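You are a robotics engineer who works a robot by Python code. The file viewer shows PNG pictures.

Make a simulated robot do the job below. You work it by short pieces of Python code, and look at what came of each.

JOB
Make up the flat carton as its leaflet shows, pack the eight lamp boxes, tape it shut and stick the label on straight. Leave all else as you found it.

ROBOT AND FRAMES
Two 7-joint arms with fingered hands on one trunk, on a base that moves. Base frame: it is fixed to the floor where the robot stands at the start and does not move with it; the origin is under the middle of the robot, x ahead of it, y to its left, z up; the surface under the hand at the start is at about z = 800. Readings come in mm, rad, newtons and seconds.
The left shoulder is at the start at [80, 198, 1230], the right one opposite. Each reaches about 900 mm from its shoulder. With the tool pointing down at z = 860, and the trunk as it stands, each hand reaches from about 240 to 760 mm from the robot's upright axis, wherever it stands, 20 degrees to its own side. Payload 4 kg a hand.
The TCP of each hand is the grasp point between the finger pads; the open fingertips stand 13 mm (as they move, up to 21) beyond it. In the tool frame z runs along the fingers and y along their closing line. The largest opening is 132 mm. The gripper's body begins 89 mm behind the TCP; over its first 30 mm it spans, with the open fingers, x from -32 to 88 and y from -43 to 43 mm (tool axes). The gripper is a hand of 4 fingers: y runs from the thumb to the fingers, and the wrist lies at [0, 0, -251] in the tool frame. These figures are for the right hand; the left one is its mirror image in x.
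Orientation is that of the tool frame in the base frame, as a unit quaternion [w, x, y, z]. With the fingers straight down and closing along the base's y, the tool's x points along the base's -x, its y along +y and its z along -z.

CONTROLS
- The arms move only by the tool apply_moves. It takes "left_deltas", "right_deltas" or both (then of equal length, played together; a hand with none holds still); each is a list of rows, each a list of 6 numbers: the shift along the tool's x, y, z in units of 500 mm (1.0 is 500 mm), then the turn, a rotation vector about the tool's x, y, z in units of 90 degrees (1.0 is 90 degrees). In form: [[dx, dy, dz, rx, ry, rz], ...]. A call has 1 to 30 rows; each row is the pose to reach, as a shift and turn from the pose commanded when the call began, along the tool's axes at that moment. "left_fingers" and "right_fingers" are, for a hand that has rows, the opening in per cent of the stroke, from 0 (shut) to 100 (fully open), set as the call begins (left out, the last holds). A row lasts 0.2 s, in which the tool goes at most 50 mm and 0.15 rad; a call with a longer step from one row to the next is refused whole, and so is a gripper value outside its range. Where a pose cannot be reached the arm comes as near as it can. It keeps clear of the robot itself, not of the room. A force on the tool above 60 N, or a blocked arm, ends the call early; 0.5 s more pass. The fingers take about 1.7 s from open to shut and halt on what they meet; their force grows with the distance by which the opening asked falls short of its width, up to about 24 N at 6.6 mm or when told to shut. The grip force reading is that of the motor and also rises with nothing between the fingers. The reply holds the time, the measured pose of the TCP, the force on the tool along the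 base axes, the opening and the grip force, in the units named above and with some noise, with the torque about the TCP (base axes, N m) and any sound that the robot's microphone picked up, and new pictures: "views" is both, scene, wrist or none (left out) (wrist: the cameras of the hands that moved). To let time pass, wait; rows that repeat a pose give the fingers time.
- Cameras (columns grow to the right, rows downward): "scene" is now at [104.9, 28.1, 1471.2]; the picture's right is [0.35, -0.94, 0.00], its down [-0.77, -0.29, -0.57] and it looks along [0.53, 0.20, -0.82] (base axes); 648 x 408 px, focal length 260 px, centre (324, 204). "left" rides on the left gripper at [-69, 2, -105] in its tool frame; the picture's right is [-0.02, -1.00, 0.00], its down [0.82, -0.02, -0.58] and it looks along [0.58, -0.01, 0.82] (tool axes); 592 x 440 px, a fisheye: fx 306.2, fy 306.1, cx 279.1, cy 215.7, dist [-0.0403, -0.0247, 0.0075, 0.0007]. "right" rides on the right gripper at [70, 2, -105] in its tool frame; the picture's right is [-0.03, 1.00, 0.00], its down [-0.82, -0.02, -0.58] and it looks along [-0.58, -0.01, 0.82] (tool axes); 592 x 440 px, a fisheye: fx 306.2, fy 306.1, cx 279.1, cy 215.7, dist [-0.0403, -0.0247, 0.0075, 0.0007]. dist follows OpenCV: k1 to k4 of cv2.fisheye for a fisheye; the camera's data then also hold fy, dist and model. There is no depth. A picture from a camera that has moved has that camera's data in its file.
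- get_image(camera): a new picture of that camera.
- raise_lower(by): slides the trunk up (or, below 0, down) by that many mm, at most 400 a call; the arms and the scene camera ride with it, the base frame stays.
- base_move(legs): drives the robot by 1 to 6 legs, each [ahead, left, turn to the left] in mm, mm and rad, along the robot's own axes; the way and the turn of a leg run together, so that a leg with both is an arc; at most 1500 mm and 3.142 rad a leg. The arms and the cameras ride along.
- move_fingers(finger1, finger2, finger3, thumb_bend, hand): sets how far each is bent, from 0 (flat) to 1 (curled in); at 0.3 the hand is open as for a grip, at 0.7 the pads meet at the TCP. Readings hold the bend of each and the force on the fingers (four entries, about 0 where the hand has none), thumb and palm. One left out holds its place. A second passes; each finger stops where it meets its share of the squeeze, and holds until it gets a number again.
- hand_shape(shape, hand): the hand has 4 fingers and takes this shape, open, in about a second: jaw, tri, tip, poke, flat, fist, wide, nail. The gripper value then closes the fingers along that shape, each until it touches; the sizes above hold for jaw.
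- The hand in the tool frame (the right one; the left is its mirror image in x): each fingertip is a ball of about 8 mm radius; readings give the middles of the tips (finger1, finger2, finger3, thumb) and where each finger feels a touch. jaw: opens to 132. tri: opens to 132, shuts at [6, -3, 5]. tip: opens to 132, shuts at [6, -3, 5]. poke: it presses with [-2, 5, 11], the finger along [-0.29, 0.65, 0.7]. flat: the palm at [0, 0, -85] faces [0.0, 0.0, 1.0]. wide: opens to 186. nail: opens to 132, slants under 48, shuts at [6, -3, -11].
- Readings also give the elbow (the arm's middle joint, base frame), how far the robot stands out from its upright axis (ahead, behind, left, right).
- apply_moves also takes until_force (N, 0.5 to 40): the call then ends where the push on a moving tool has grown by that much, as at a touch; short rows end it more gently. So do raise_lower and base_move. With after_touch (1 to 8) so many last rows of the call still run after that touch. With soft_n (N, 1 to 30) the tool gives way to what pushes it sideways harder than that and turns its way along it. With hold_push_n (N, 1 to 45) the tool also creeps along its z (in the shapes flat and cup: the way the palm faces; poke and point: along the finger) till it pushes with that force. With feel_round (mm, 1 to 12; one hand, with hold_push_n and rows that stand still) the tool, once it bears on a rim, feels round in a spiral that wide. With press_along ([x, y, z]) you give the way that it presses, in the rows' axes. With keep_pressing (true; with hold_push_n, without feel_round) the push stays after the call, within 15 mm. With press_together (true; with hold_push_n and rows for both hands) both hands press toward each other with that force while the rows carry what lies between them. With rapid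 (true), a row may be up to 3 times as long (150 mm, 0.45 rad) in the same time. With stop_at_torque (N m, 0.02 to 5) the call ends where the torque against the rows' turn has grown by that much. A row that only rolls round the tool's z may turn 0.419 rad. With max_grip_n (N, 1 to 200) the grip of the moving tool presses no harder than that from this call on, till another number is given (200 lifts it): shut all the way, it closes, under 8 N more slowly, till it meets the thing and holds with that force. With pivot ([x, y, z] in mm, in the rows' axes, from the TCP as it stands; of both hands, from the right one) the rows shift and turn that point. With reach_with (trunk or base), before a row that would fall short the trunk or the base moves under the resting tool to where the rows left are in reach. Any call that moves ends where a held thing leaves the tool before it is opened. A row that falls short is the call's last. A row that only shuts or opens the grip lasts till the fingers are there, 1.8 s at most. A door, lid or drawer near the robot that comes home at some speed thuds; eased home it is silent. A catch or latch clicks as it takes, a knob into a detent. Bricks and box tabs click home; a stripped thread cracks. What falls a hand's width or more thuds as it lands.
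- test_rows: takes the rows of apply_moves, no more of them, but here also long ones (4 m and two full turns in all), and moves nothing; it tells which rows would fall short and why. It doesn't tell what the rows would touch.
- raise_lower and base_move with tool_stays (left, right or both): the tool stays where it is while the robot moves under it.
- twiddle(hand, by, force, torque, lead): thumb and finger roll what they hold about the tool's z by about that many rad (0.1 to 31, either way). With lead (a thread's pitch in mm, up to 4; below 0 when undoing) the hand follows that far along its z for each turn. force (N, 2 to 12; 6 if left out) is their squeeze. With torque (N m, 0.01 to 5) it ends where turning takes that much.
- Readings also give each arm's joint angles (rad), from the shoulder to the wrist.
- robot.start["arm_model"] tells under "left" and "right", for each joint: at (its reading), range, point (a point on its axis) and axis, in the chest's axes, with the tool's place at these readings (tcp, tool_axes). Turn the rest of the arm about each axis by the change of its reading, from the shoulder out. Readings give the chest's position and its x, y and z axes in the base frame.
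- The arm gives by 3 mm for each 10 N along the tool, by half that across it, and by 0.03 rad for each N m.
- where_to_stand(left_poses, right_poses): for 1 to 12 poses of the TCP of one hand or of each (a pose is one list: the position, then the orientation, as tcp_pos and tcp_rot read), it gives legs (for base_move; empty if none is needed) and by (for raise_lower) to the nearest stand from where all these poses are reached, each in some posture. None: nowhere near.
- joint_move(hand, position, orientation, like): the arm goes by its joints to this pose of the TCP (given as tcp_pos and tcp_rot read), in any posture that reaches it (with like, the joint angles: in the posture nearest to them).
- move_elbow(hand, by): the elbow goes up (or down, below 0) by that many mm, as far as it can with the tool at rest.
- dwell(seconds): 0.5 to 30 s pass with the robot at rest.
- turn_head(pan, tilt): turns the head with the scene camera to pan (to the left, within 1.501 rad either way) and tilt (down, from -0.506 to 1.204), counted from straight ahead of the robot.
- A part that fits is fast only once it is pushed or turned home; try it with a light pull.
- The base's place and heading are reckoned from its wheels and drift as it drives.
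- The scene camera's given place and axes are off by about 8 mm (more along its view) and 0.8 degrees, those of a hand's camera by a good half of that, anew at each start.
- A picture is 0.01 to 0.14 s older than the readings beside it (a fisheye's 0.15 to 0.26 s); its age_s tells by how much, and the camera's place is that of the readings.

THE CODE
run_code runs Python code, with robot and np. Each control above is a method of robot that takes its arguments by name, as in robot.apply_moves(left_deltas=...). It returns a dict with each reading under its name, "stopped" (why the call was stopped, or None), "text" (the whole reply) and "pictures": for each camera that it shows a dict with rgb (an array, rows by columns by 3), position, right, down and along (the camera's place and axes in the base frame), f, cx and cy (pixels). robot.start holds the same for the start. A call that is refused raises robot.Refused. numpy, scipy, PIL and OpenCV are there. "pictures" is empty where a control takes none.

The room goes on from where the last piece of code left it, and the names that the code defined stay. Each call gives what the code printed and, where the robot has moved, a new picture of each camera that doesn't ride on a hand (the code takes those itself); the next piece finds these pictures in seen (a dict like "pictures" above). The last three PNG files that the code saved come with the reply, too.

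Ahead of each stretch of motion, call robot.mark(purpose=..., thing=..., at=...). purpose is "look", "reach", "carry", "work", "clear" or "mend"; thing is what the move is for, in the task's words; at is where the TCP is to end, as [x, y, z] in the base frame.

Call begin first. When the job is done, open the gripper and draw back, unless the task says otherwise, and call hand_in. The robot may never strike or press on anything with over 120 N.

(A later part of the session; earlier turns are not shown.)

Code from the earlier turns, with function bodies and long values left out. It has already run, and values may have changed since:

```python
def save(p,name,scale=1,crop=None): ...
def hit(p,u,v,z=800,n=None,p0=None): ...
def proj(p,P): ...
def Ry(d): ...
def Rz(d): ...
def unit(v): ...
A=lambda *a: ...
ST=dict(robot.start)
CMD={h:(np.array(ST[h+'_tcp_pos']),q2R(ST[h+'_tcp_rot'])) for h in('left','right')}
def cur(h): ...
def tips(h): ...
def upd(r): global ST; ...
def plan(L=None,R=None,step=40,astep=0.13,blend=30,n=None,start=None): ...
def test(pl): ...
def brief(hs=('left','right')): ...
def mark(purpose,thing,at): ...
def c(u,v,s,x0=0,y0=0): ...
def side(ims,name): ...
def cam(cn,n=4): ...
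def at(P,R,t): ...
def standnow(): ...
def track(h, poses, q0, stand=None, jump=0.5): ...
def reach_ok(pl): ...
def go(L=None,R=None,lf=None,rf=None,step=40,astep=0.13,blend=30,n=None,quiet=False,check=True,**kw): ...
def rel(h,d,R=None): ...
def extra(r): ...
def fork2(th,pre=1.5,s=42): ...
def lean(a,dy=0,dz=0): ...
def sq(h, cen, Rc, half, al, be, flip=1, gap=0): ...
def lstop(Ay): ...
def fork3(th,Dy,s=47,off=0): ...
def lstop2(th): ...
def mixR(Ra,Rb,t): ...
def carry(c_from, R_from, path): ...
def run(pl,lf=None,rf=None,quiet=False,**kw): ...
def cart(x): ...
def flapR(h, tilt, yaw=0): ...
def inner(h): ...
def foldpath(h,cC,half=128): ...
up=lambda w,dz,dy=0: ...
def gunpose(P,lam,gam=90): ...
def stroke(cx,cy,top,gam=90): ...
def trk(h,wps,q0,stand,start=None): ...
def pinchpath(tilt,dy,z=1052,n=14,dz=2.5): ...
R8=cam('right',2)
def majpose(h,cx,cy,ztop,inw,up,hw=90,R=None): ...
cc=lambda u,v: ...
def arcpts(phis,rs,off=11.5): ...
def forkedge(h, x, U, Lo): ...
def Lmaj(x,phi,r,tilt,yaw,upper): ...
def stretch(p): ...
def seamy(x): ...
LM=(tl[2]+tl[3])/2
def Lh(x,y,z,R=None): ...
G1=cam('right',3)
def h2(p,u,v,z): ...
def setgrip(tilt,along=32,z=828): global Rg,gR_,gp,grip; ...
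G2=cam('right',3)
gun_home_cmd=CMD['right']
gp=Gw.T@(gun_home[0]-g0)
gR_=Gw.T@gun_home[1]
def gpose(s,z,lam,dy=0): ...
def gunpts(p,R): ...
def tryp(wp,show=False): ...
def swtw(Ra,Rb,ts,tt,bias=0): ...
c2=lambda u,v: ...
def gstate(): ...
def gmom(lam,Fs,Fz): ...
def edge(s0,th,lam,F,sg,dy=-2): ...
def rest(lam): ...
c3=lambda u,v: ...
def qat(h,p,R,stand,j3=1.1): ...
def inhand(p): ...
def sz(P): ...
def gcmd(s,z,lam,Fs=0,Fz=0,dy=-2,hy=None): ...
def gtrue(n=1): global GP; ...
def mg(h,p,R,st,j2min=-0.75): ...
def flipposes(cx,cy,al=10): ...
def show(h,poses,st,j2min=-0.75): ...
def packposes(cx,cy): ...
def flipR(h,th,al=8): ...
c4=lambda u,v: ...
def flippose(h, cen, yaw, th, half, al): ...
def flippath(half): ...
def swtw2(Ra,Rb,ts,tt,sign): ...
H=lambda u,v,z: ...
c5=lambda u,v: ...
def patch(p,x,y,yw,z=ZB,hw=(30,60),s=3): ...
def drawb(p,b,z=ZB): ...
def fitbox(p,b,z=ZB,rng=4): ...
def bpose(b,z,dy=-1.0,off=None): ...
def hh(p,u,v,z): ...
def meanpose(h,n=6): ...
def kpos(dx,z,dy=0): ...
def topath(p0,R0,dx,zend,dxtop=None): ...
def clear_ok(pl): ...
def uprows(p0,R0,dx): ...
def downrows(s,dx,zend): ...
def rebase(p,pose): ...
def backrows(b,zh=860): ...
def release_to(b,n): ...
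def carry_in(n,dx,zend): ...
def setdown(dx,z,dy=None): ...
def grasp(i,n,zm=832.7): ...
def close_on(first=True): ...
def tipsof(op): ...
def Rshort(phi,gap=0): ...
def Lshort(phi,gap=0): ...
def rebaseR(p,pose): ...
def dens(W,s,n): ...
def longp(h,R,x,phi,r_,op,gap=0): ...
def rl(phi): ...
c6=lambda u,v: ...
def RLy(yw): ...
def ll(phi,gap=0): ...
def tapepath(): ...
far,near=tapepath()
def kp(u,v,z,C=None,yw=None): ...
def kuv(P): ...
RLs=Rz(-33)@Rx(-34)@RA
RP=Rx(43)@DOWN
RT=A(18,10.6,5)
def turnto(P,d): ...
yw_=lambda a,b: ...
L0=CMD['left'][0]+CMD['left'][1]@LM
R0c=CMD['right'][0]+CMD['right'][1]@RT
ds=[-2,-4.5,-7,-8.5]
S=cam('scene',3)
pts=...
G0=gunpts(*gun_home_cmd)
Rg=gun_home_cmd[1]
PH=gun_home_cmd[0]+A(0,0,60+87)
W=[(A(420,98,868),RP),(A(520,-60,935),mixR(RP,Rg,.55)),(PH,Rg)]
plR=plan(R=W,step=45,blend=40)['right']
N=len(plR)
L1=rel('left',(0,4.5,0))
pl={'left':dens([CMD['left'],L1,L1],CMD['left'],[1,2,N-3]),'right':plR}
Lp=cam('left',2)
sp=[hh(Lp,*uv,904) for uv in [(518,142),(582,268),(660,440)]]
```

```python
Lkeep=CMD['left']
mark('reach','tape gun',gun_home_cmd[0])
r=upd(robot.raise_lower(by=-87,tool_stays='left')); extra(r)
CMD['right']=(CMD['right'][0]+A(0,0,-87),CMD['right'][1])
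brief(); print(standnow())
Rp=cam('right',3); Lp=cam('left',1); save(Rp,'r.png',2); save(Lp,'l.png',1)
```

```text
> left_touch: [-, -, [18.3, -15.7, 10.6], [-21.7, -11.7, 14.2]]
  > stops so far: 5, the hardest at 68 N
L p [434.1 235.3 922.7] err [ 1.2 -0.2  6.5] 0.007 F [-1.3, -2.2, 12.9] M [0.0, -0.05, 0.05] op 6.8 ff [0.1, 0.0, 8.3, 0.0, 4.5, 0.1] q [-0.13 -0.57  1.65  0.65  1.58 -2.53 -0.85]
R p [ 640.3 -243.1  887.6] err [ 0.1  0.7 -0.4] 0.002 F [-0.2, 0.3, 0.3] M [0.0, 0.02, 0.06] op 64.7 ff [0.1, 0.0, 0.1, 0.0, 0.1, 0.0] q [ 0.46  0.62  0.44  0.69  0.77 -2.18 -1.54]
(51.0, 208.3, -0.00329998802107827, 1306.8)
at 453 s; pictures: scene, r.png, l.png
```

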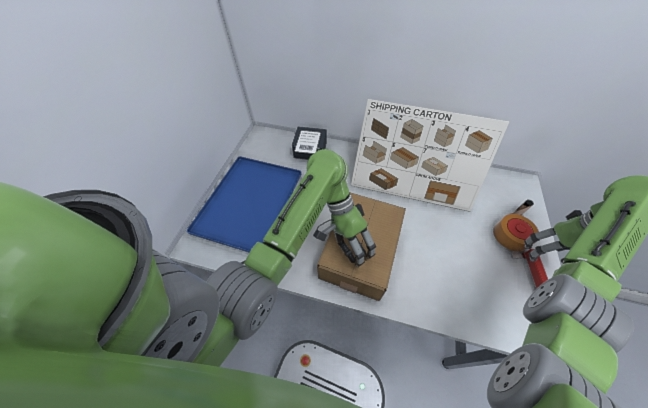

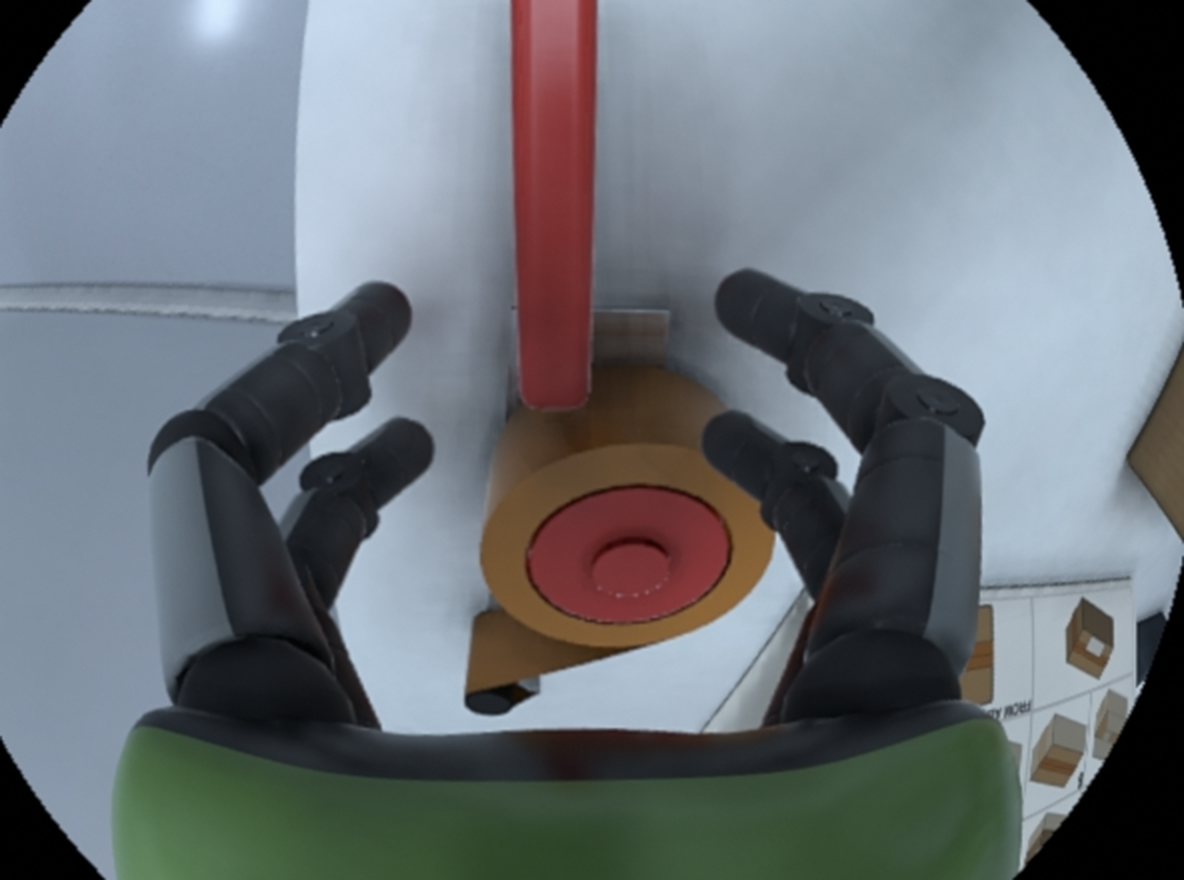

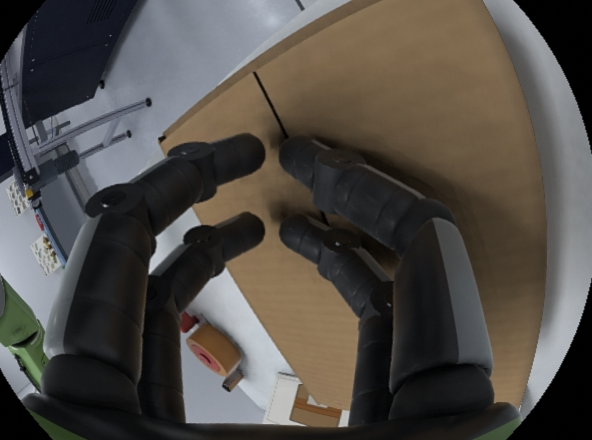

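```python
Rq=rebaseR(Rp,CMD['right']); P0,R0=CMD['right']
im=Rp['rgb'].astype(int); red=(im[...,0]-im[...,1]>35)&(im[...,0]-im[...,2]>30)
P=[]
for v in range(6,190,12):
    u=np.where(red[v,200:340])[0]+200
    a,b=[R0.T@(hit(Rq,x,v,z=839)-P0) for x in (u[0]-.5,u[-1]+.5)]
    P.append(((a+b)/2)[:2].tolist()+[b[1]-a[1]])
P=np.array(P); print(P.round(1)[::3]); k,b=np.polyfit(P[:,0],P[:,1],1); print('angle',np.degrees(np.arctan(k)),'offset',b)
print('front end',R0.T@(hh(Rq,555,408,841)-P0),'roller top',R0.T@(hh(Rq,489,701,855)-P0),'hub',R0.T@(hh(Rq,630,572,862)-P0))
print('model roller',R0.T@(G0['roller']-gun_home_cmd[0]),'roll',R0.T@(G0['roll']-gun_home_cmd[0]))
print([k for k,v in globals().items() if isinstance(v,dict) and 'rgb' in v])
```

```text
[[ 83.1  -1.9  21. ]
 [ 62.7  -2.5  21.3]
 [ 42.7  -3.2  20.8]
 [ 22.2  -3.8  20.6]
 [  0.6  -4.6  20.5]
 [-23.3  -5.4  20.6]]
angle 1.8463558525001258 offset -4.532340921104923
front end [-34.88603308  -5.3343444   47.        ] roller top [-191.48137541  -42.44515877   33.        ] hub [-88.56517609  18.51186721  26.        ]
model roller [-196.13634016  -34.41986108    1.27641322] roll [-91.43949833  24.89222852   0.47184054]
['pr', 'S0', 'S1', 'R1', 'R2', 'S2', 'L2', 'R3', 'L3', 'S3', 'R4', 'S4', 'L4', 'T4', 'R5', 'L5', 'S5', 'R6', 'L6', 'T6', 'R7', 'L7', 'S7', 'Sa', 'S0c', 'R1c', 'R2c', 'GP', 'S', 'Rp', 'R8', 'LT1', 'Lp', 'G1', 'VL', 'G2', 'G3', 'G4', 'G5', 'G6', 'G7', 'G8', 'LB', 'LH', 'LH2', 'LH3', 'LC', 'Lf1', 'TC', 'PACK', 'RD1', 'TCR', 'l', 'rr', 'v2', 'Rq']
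at 453 s; pictures: none, as the robot has not moved
```

```python
for nm in ['GP','G1','G2','G3','G4','G5']:
    p=globals()[nm]
    try: print(nm,'tcp' in p,inhand(p) if 'tcp' in p else None)
    except Exception as e: print(nm,e)
side([R8,G1],'l.png')
T=np.array(ST['right_fingertips']); print(T)
Rt=rebaseR(Rp,(A(0,0,0),np.eye(3)))
print(proj(Rt,T)*2+.5)
```

```text
GP True (2.31, 1.06)
G1 False None
G2 True (0.16, -0.17)
G3 False None
G4 False None
G5 False None
[[ 17.8  40.    6.6]
 [-17.8  40.9   4.8]
 [-18.4 -41.    7.1]
 [ 17.9 -39.6   5.8]]
[[754.00004231 303.29263096]
 [740.37911548 439.89677278]
 [408.80090402 444.73075167]
 [387.76506135 313.43704136]]
at 453 s; pictures: l.png
```

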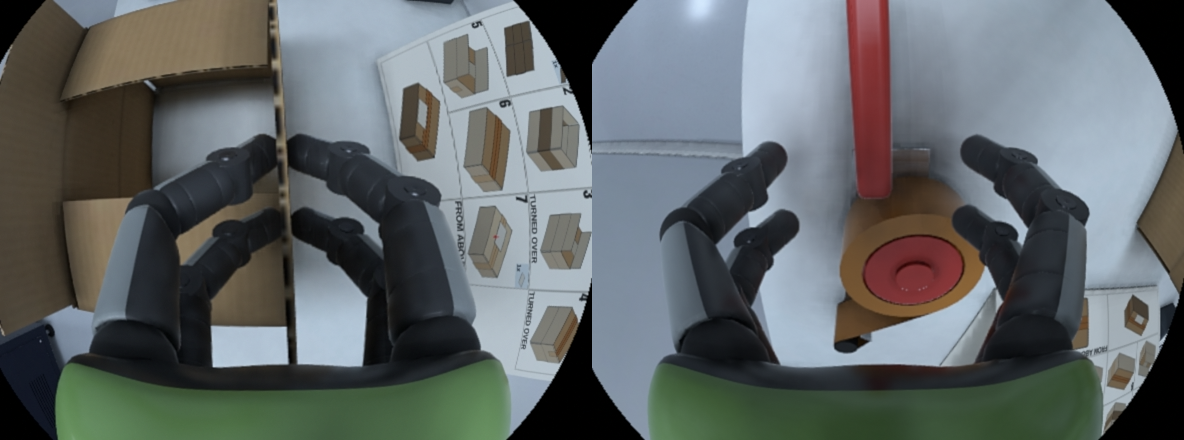

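```python
save(G2,'l.png',2); print(G2['tcp'][0])
```

```text
[ 640.8 -241.3  828.7]
at 453 s; pictures: l.png
```

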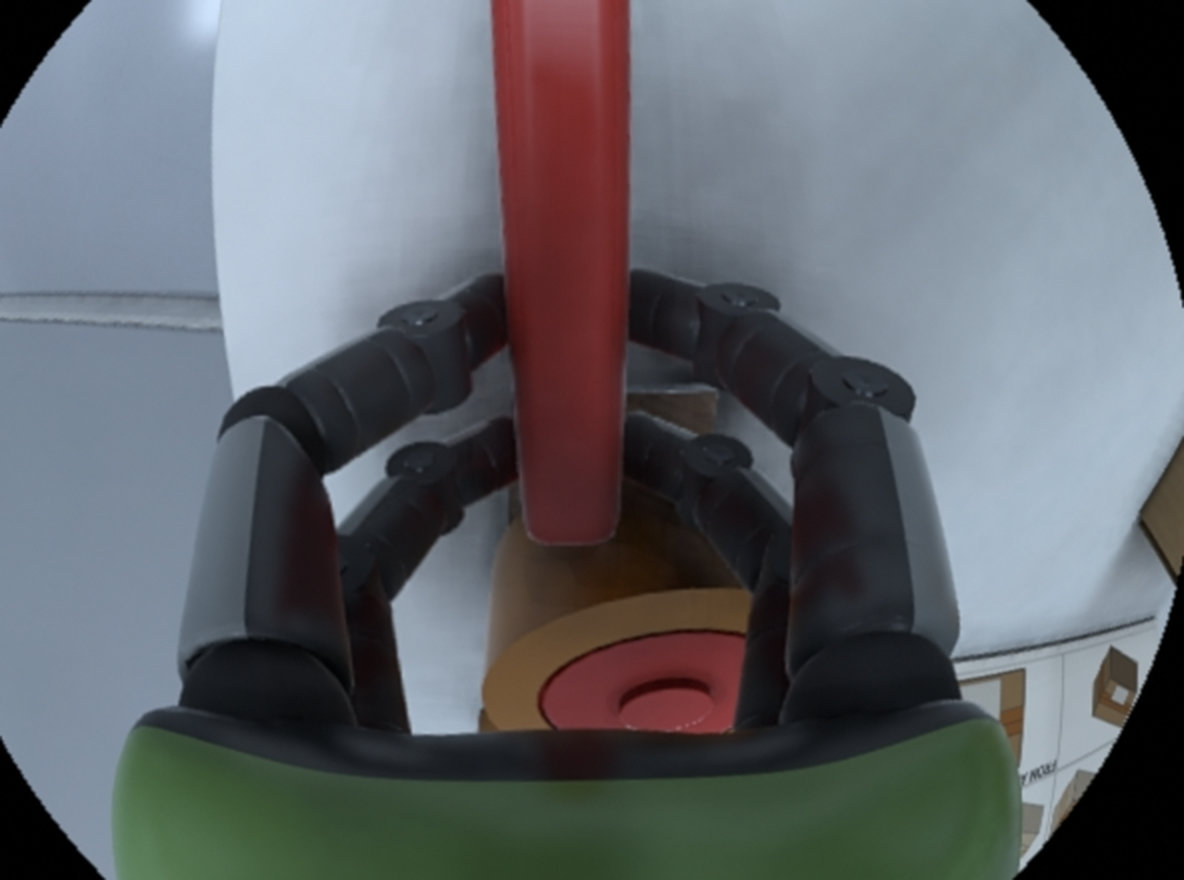

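```python
G2t=rebaseR(G2,(A(0,0,0),np.eye(3)))
fe0=hit(G2t,*c(571,544,2),z=-13); print('front end before',fe0, 'hub',hit(G2t,*c(667,709,2),z=-34))
dx=-34.9-fe0[0]; print('dx',dx)
Rg2=R0@Rz(1.7); Pg2=gun_home_cmd[0]+R0@A(np.clip(dx,-5,5),-4.3,0); print(Pg2)
gun_cmd2=(Pg2,Rg2)
mark('reach','tape gun',Pg2)
r=go(R=[(Pg2+A(0,0,35),Rg2),gun_cmd2],rf=36,step=22,blend=5)
r=go(R=[gun_cmd2],rf=0,max_grip_n=200,check=False)
r=upd(robot.dwell(seconds=0.5)); brief()
GP=cam('right',2); GP['tcp']=cur('right'); print(inhand(GP)); save(GP,'r.png',2)
```

```text
front end before [-33.39346231  -1.31702447 -13.        ] hub [-78.46805922  23.47325092 -34.        ]
dx -1.5065376861977953
[ 642.80090681 -247.55950339  828.        ]
  > left_touch: [-, -, [18.3, -15.6, 11.7], [-20.2, -11.0, 14.3]]
  > stops so far: 5, the hardest at 68 N
R p [ 641.6 -248.8  827.7] err [-1.2 -1.2 -0.3] 0.005 F [-0.6, 0.3, -0.4] M [-0.02, -0.01, -0.02] op 46.7 ff [0.0, 0.0, 0.1, 0.0, 0.0, 0.0] q [ 0.47  0.72  0.25  0.62  0.62 -1.93 -1.66]
  > left_mean force: [0.16, -0.15, 13.61]
  > left_touch: [-, -, [17.8, -15.0, 11.3], [-20.1, -10.2, 14.2]]
  > right_mean force: [0.27, -0.03, -0.02]
  > right_touch: [[18.5, 13.8, 4.9], [-17.9, 13.9, 5.2], [-18.4, -7.9, 4.9], [19.4, -7.6, 4.8]]
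  > stops so far: 5, the hardest at 68 N
R p [ 641.4 -249.3  827.3] err [-1.4 -1.7 -0.7] 0.005 F [-0.7, 0.5, 1.0] M [0.0, 0.03, 0.0] op 16.6 ff [11.6, 11.7, 11.6, 0.0, 12.0, 0.0] q [ 0.47  0.72  0.24  0.62  0.62 -1.92 -1.66]
L p [435.1 235.6 923.3] err [2.2 0.1 7.1] 0.007 F [-0.3, -0.3, 12.7] M [0.11, 0.01, -0.03] op 4.8 ff [0.0, 0.1, 6.0, 0.0, 7.2, 0.0] q [-0.13 -0.57  1.65  0.65  1.58 -2.53 -0.86]
R p [ 641.5 -249.3  827.2] err [-1.3 -1.7 -0.8] 0.005 F [-0.2, 0.2, 0.2] M [-0.03, 0.05, -0.01] op 17.0 ff [20.5, 20.8, 20.5, 0.0, 20.8, 0.0] q [ 0.47  0.72  0.24  0.62  0.62 -1.92 -1.66]
(-0.34, 2.12)
at 457 s; pictures: scene, r.png
```

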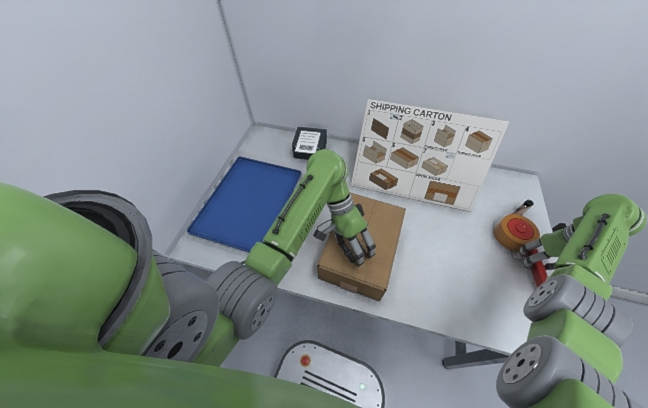

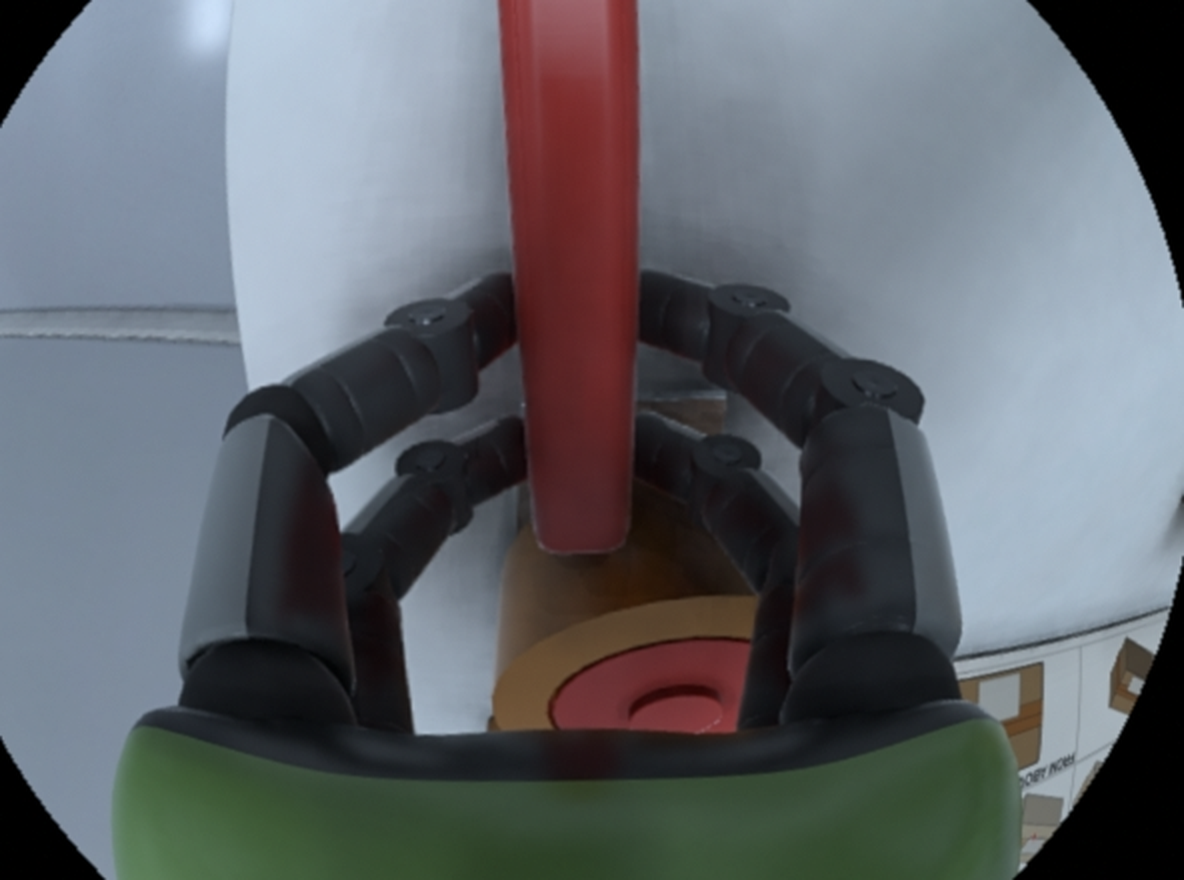

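```python
GPt=rebaseR(GP,(A(0,0,0),np.eye(3)))
fe1=hit(GPt,*c(582,553,2),z=-13.7); print(fe1-fe0)
gp_old=gp.copy(); gR_old=gR_.copy()
dl=A(fe1[0]-fe0[0],2.3,-0.7); gp=gp_old-gR_old@dl; print(gp)
CX,CY,TOP,GAM=510.6,243,904,89.8; HY=0; ZOFF=0
Pe,Re=gpose(-160,35,-8); print(Pe)
Pg,Rg2=gun_cmd2
W=[(Pg+A(0,0,40),Rg2),(A(640,-215,965),swtw(Rg2,Re,.15,.2,7)),(A(650,-60,1090),swtw(Rg2,Re,.5,.55,22)),(A(690,170,1140),swtw(Rg2,Re,.9,.92,15)),(Pe,Re)]
pl=plan(R=W,step=36,astep=0.11,blend=40)
la,lb,lt=A(749,348,800),A(786,-73,800),A(912,140,1061); nleaf=unit(np.cross(lb-la,lt-la)); nleaf*=-np.sign(nleaf[0])
def gclear(p,R):
    g=gunpts(p,R); rad=dict(roller=14,rollerL=14,rollerR=14,roll=62,hend=18,blade=15)
    leaf=min(((v-la)@nleaf-rad[k]) if v[1]>-73-rad[k] else 999 for k,v in g.items())
    tab=min(v[2]-800-(rad[k] if k in('roller','hend') else 0) for k,v in g.items())
    box=min(np.linalg.norm(np.maximum(np.abs(v-A(512,243,852))-A(131,93,52),0))-rad[k] for k,v in g.items())
    lw=CMD['left'][0]-251*CMD['left'][1][:,2]
    lft=min(np.linalg.norm(v-lw)-rad[k]-50 for k,v in g.items())
    return np.round([leaf,tab,box,lft])
for p,R in pl['right'][::2]: print(p.round(),gclear(p,R),gunpts(p,R)['roller'].round())
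print(len(pl['right']),test(pl))
m,path=track('right',pl['right'],ST['right_joint angles']); print(m); print(path[::3])
```

```text
[-2.43391781  2.52640268 -0.7       ]
[201.11208919   3.87919879  -1.02199695]
[ 702.43323853  243.35237613 1137.61500004]
[ 643. -246.  863.] [999.  35. 297. 537.] [ 843. -234.  863.]
[ 642. -233.  911.] [999.  79. 303. 524.] [ 841. -259.  907.]
[ 641. -218.  949.] [999. 111. 311. 516.] [ 831. -282.  938.]
[ 641. -194.  981.] [999. 130. 307. 468.] [ 817. -289.  956.]
[ 643. -162. 1007.] [999. 138. 276. 418.] [ 799. -282.  964.]
[ 646. -130. 1034.] [291. 145. 256. 371.] [ 777. -267.  969.]
[ 648.  -97. 1060.] [294. 151. 248. 330.] [ 752. -245.  973.]
[ 651.  -60. 1085.] [120. 153. 252. 294.] [ 727. -208.  973.]
[ 659.   -7. 1101.] [116. 142. 212. 257.] [ 713. -138.  959.]
[ 669.   50. 1114.] [108. 131. 163. 227.] [702. -54. 945.]
[ 679.  107. 1126.] [101. 124.  93. 207.] [691.  35. 938.]
[ 689.  165. 1137.] [ 95. 125.  39. 194.] [681. 130. 939.]
[ 698.  219. 1138.] [ 85. 125.  32. 162.] [674. 209. 939.]
26 every row is in reach
0.23
[[ 0.46  0.76  0.12  0.83  0.74 -2.13 -1.53]
 [ 0.49  0.66  0.57  0.53  0.99 -2.32 -1.11]
 [ 0.51  0.64  0.75  0.43  1.29 -2.5  -0.65]
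 [ 0.5   0.58  0.98  0.27  1.51 -2.53 -0.28]
 [ 0.49  0.44  1.08  0.41  1.79 -2.61  0.21]
 [ 0.44  0.29  1.3   0.34  1.82 -2.42  0.41]
 [ 0.34  0.26  1.18  0.5   1.95 -2.28  0.66]
 [ 0.22  0.23  1.    0.7   1.98 -2.    0.79]
 [ 0.07  0.45  0.76  0.56  2.12 -1.91  0.77]]
at 457 s; pictures: scene
```

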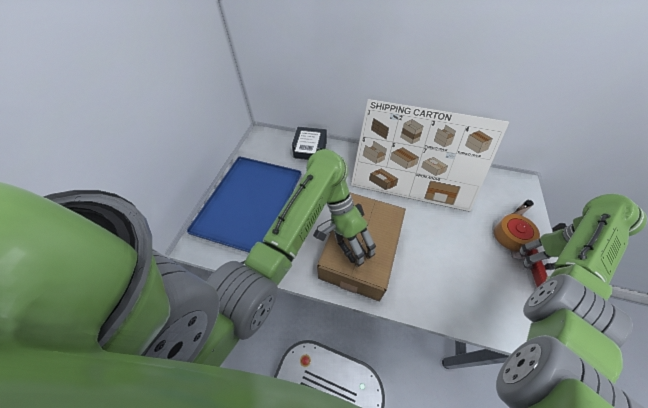

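```python
mark('carry','tape gun',Pe)
r=run(pl)
gtrue(2); print(inhand(GP))
S=cam('scene',3); Lp=cam('left',2)
save(S,'s.png',6,(290,120,470,320)); save(GP,'r.png',2); save(Lp,'l.png',2)
```

```text
> left_touch: [-, -, [18.4, -14.4, 11.3], [-21.5, -11.3, 13.3]]
  > right_touch: [[17.4, 14.3, 4.6], [-18.6, 13.4, 4.2], [-18.0, -7.7, 5.0], [19.3, -7.8, 3.6]]
  > stops so far: 5, the hardest at 68 N
R p [ 700.7  244.4 1137.3] err [-1.7  1.  -0.3] 0.005 F [1.1, 0.5, -5.1] M [0.02, 0.07, -0.01] op 17.1 ff [22.4, 21.9, 22.8, 0.0, 21.4, 0.0] q [ 0.03  0.56  0.81  0.25  2.2  -1.95  0.68]
true roller s -155.0 z 35.2 dy 0.6 lean -8.9  Fs -1.1 Fz -0.8 Fy 0.5 M -0.07 inhand -0.8 hy -0.2 ff [22.4, 21.9, 22.8, 0.0, 21.4, 0.0] | LF [-0.5, -2.4, 12.2]
(0.95, 2.97)
at 463 s; pictures: scene, s.png, r.png, l.png
```

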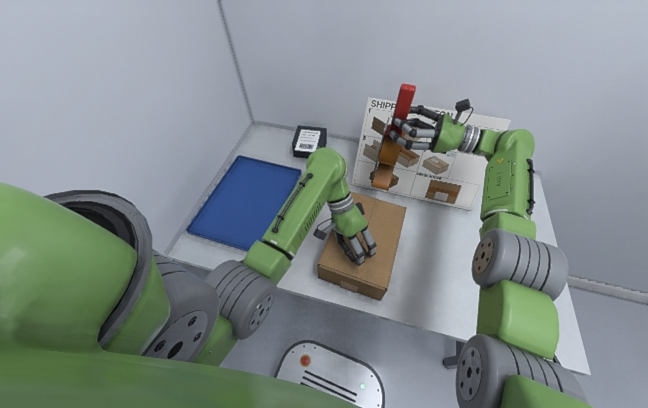

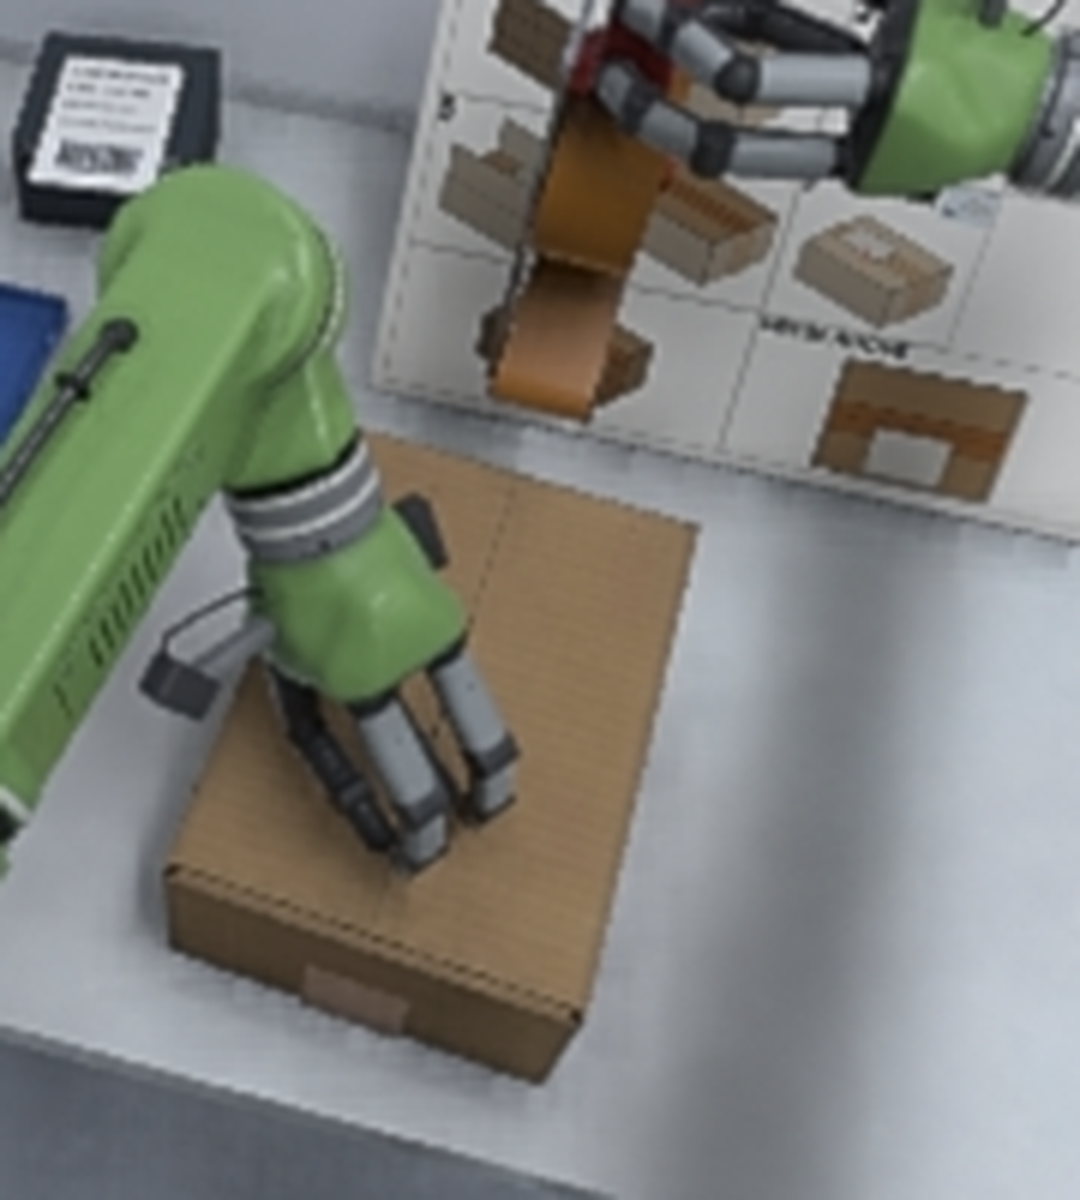

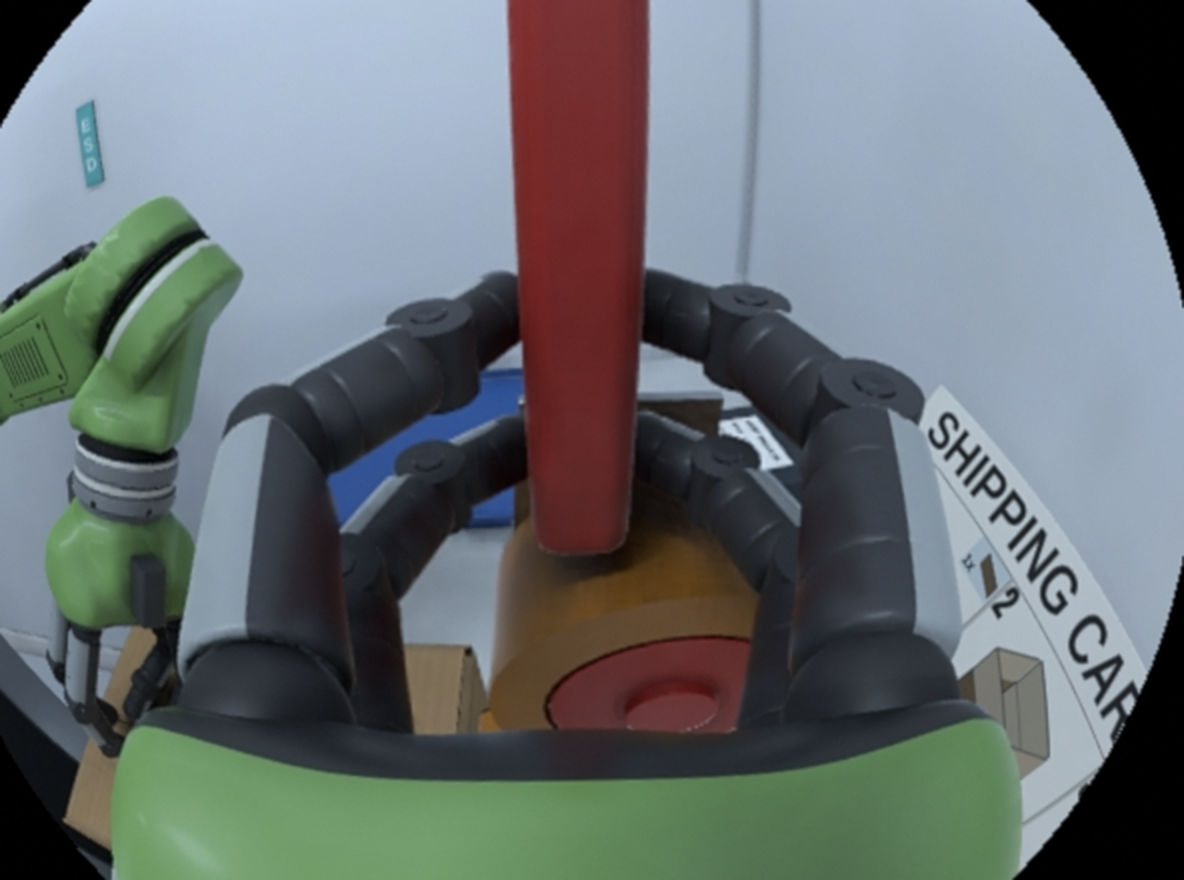

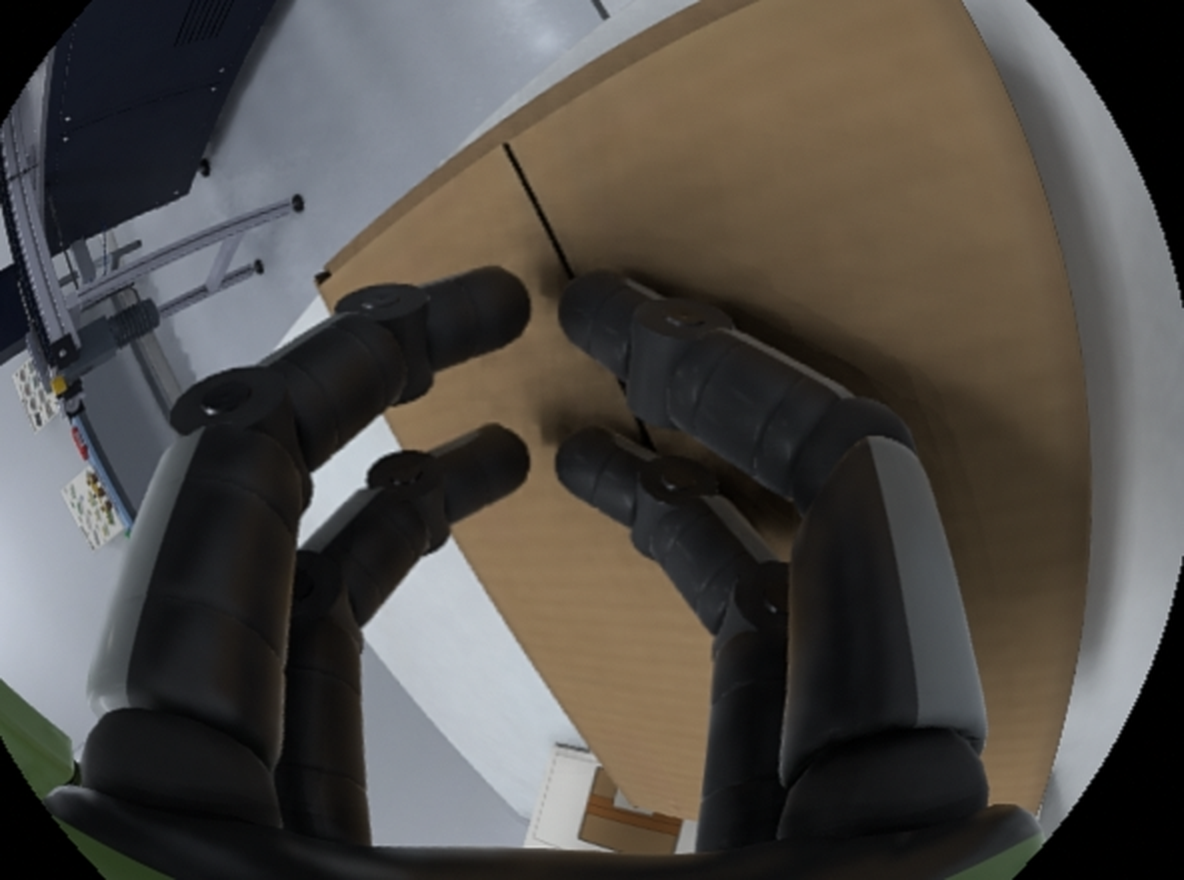

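```python
c7=lambda u,v: c(u,v,6,290,120)
for uv in [(492,394),(590,420)]:
    print(hit(S,*c7(*uv),z=929).round(1),hit(S,*c7(*uv),n=A(1,0,0),p0=A(659,0,0)).round(1))
for nm,uv,z in [('seamF',(513,487),904),('FR',(698,525),903),('NR',(584,1018),903),('NL',(165,873),903),('NRb',(542,1083),800.5),('NLb',(170,946),800.5),('bt L',(305,968),860),('bt R',(409,1003),860)]: print(nm,hit(S,*c7(*uv),z=z).round(1))
print('bottom tape', hit(S,*c7(305,968),n=A(1,0,0),p0=A(381.3,0,0)), hit(S,*c7(409,1003),n=A(1,0,0),p0=A(381.3,0,0)))
print('far-left corner (right cam)',hh(GP,470,647,903))
```

```text
[665.  268.7 929. ] [659.  268.3 936.1]
[666.  218.4 929. ] [659.  218.5 937.3]
seamF [630.8 245.  904. ]
FR [641.4 152.8 903. ]
NR [381. 152. 903.]
NL [378.6 335.7 903. ]
NRb [381.8 151.2 800.5]
NLb [381.5 336.5 800.5]
bt L [374.7 268.1 860. ]
bt R [376.  220.4 860. ]
bottom tape [381.3        269.22559826 839.93074281] [381.3        220.11681114 844.00716114]
far-left corner (right cam) [640.63985908 332.89987046 903.        ]
at 463 s; pictures: none, as the robot has not moved
```

```python
DY=0.5
W=[gpose(-160,-10,-8,DY),gpose(-158,-60,-8,DY),gcmd(-143,-60,-8,-4,0,DY)]
plR=dens(W,CMD['right'],[2,3,4]); N=len(plR)
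L1=rel('left',(0,0,-2))
pl={'left':dens([L1,L1],CMD['left'],[2,N-2]),'right':plR}
mark('work','tape on the far wall',W[-1][0])
if reach_ok(pl): r=run(pl)
gtrue(2)
S=cam('scene',2); save(S,'s.png',6,(290,120,470,320))
```

```text
> left_touch: [-, -, [17.9, -15.5, 11.0], [-19.8, -10.5, 14.1]]
  > right_touch: [[17.7, 13.2, 3.6], [-18.6, 15.8, 5.5], [-18.0, -5.9, 4.1], [18.2, -8.9, 4.1]]
  > heard: rip
  > stops so far: 5, the hardest at 68 N
L p [434.6 236.  921.1] err [1.7 0.5 6.9] 0.008 F [-0.6, 0.0, 16.9] M [0.08, 0.04, -0.07] op 4.8 ff [0.0, 0.1, 7.3, 0.0, 10.5, 0.0] q [-0.13 -0.57  1.68  0.64  1.6  -2.54 -0.84]
R p [ 685.   244.9 1043.1] err [0.4 1.  0.5] 0.021 F [2.9, -1.1, -3.9] M [0.03, -0.67, -0.04] op 17.7 ff [20.2, 27.4, 18.3, 0.0, 25.2, 0.0] q [ 0.03  0.54  0.66  0.22  2.19 -1.94  0.58]
true roller s -139.3 z -59.0 dy 1.6 lean -8.9  Fs -2.9 Fz 0.4 Fy -1.1 M 0.67 inhand 5.0 hy -0.3 ff [20.2, 27.4, 18.3, 0.0, 25.2, 0.0] | LF [-0.6, 0.0, 16.9]
at 465 s; pictures: scene, s.png
```

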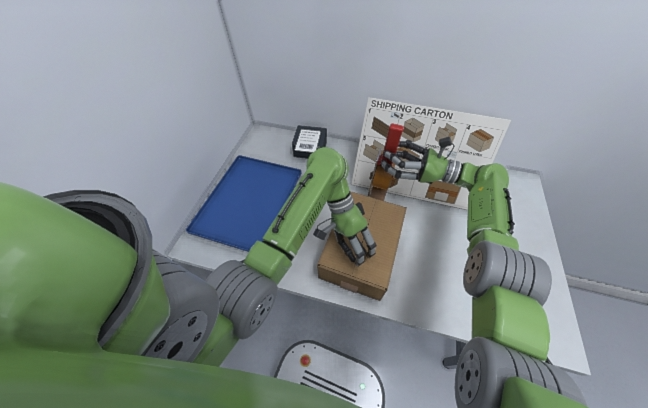

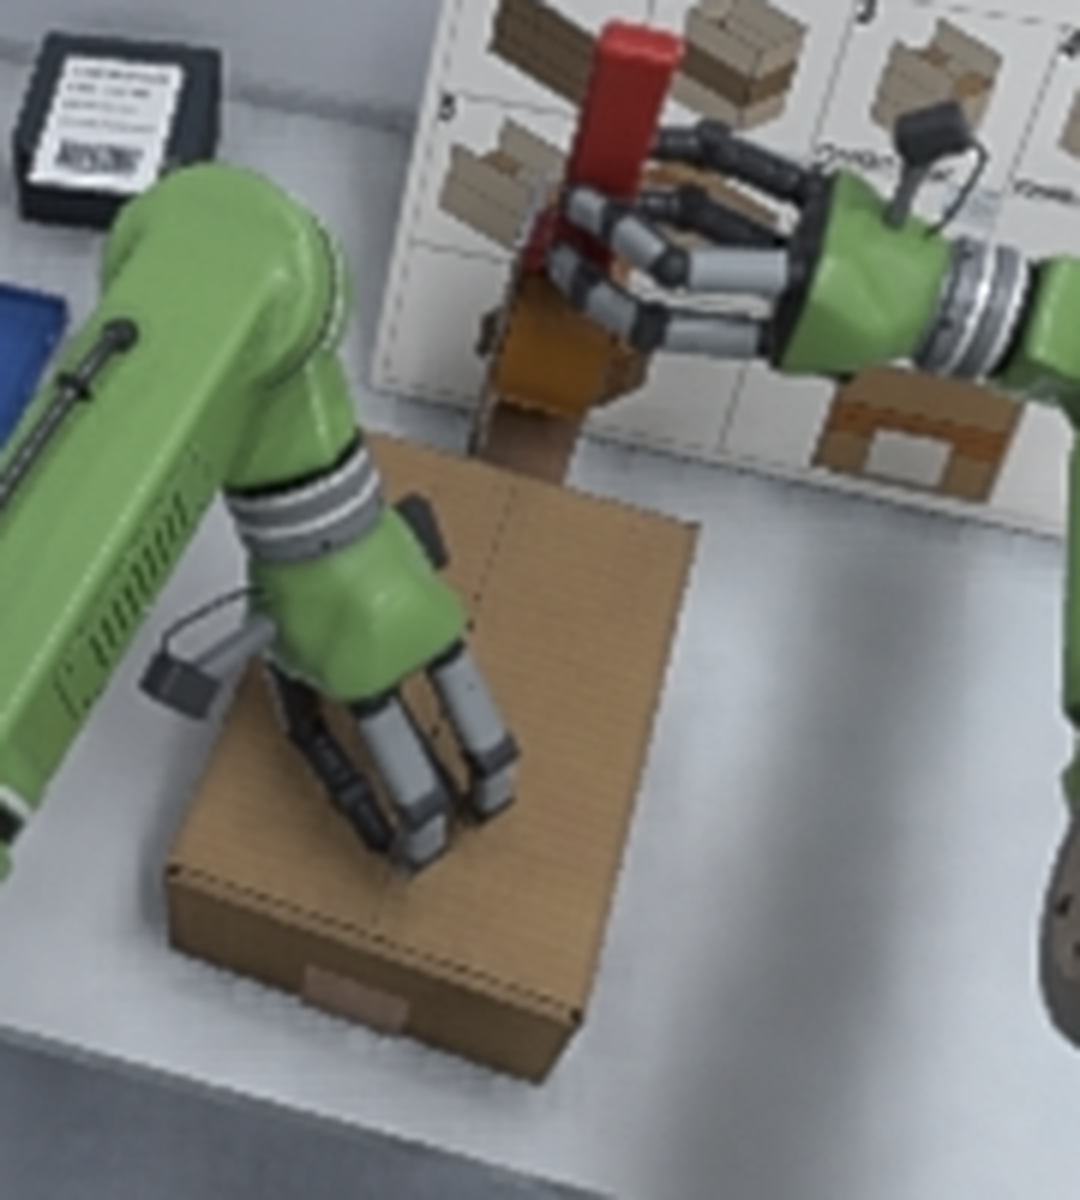

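```python
SF=-130
W=[gcmd(SF-12,-30,-7,-4.2,0,DY),edge(SF,0,-5,4.2,-1,DY),edge(SF,22,-4,4.5,-1,DY),edge(SF,45,-2,5,-1,DY),edge(SF,68,0,5.5,-1,DY),edge(SF,90,2,6,-1,DY),gcmd(-108,11.5,5,0,6,DY)]
pl={'right':dens(W,CMD['right'],[3,3,1,1,1,1,2])}
mark('work','tape along the top seam',W[-1][0])
if reach_ok(pl): r=run(pl)
gtrue(2)
S=cam('scene',2); save(S,'s.png',6,(290,120,470,320)); save(GP,'r.png',1)
```

```text
> left_touch: [-, -, [18.4, -16.5, 11.9], [-20.7, -11.1, 14.5]]
  > right_touch: [[17.7, 12.6, 4.6], [-18.4, 14.6, 4.5], [-18.1, -7.9, 5.2], [17.4, -8.5, 4.2]]
  > heard: snap, rip, rip
  > stops so far: 5, the hardest at 68 N
R p [ 602.2  244.4 1114.4] err [-2.7  0.2 -0.6] 0.009 F [-0.6, -0.4, 2.3] M [-0.03, -0.03, 0.01] op 17.3 ff [22.4, 22.5, 22.9, 0.0, 21.3, 0.0] q [ 0.04 -0.03  1.19  0.6   2.2  -1.96  0.58]
true roller s -116.0 z 10.7 dy 0.0 lean 8.1  Fs 0.6 Fz 6.6 Fy -0.4 M 0.03 inhand 2.2 hy 2.0 ff [22.4, 22.5, 22.9, 0.0, 21.3, 0.0] | LF [-1.0, -0.5, 19.1]
at 468 s; pictures: scene, s.png, r.png
```

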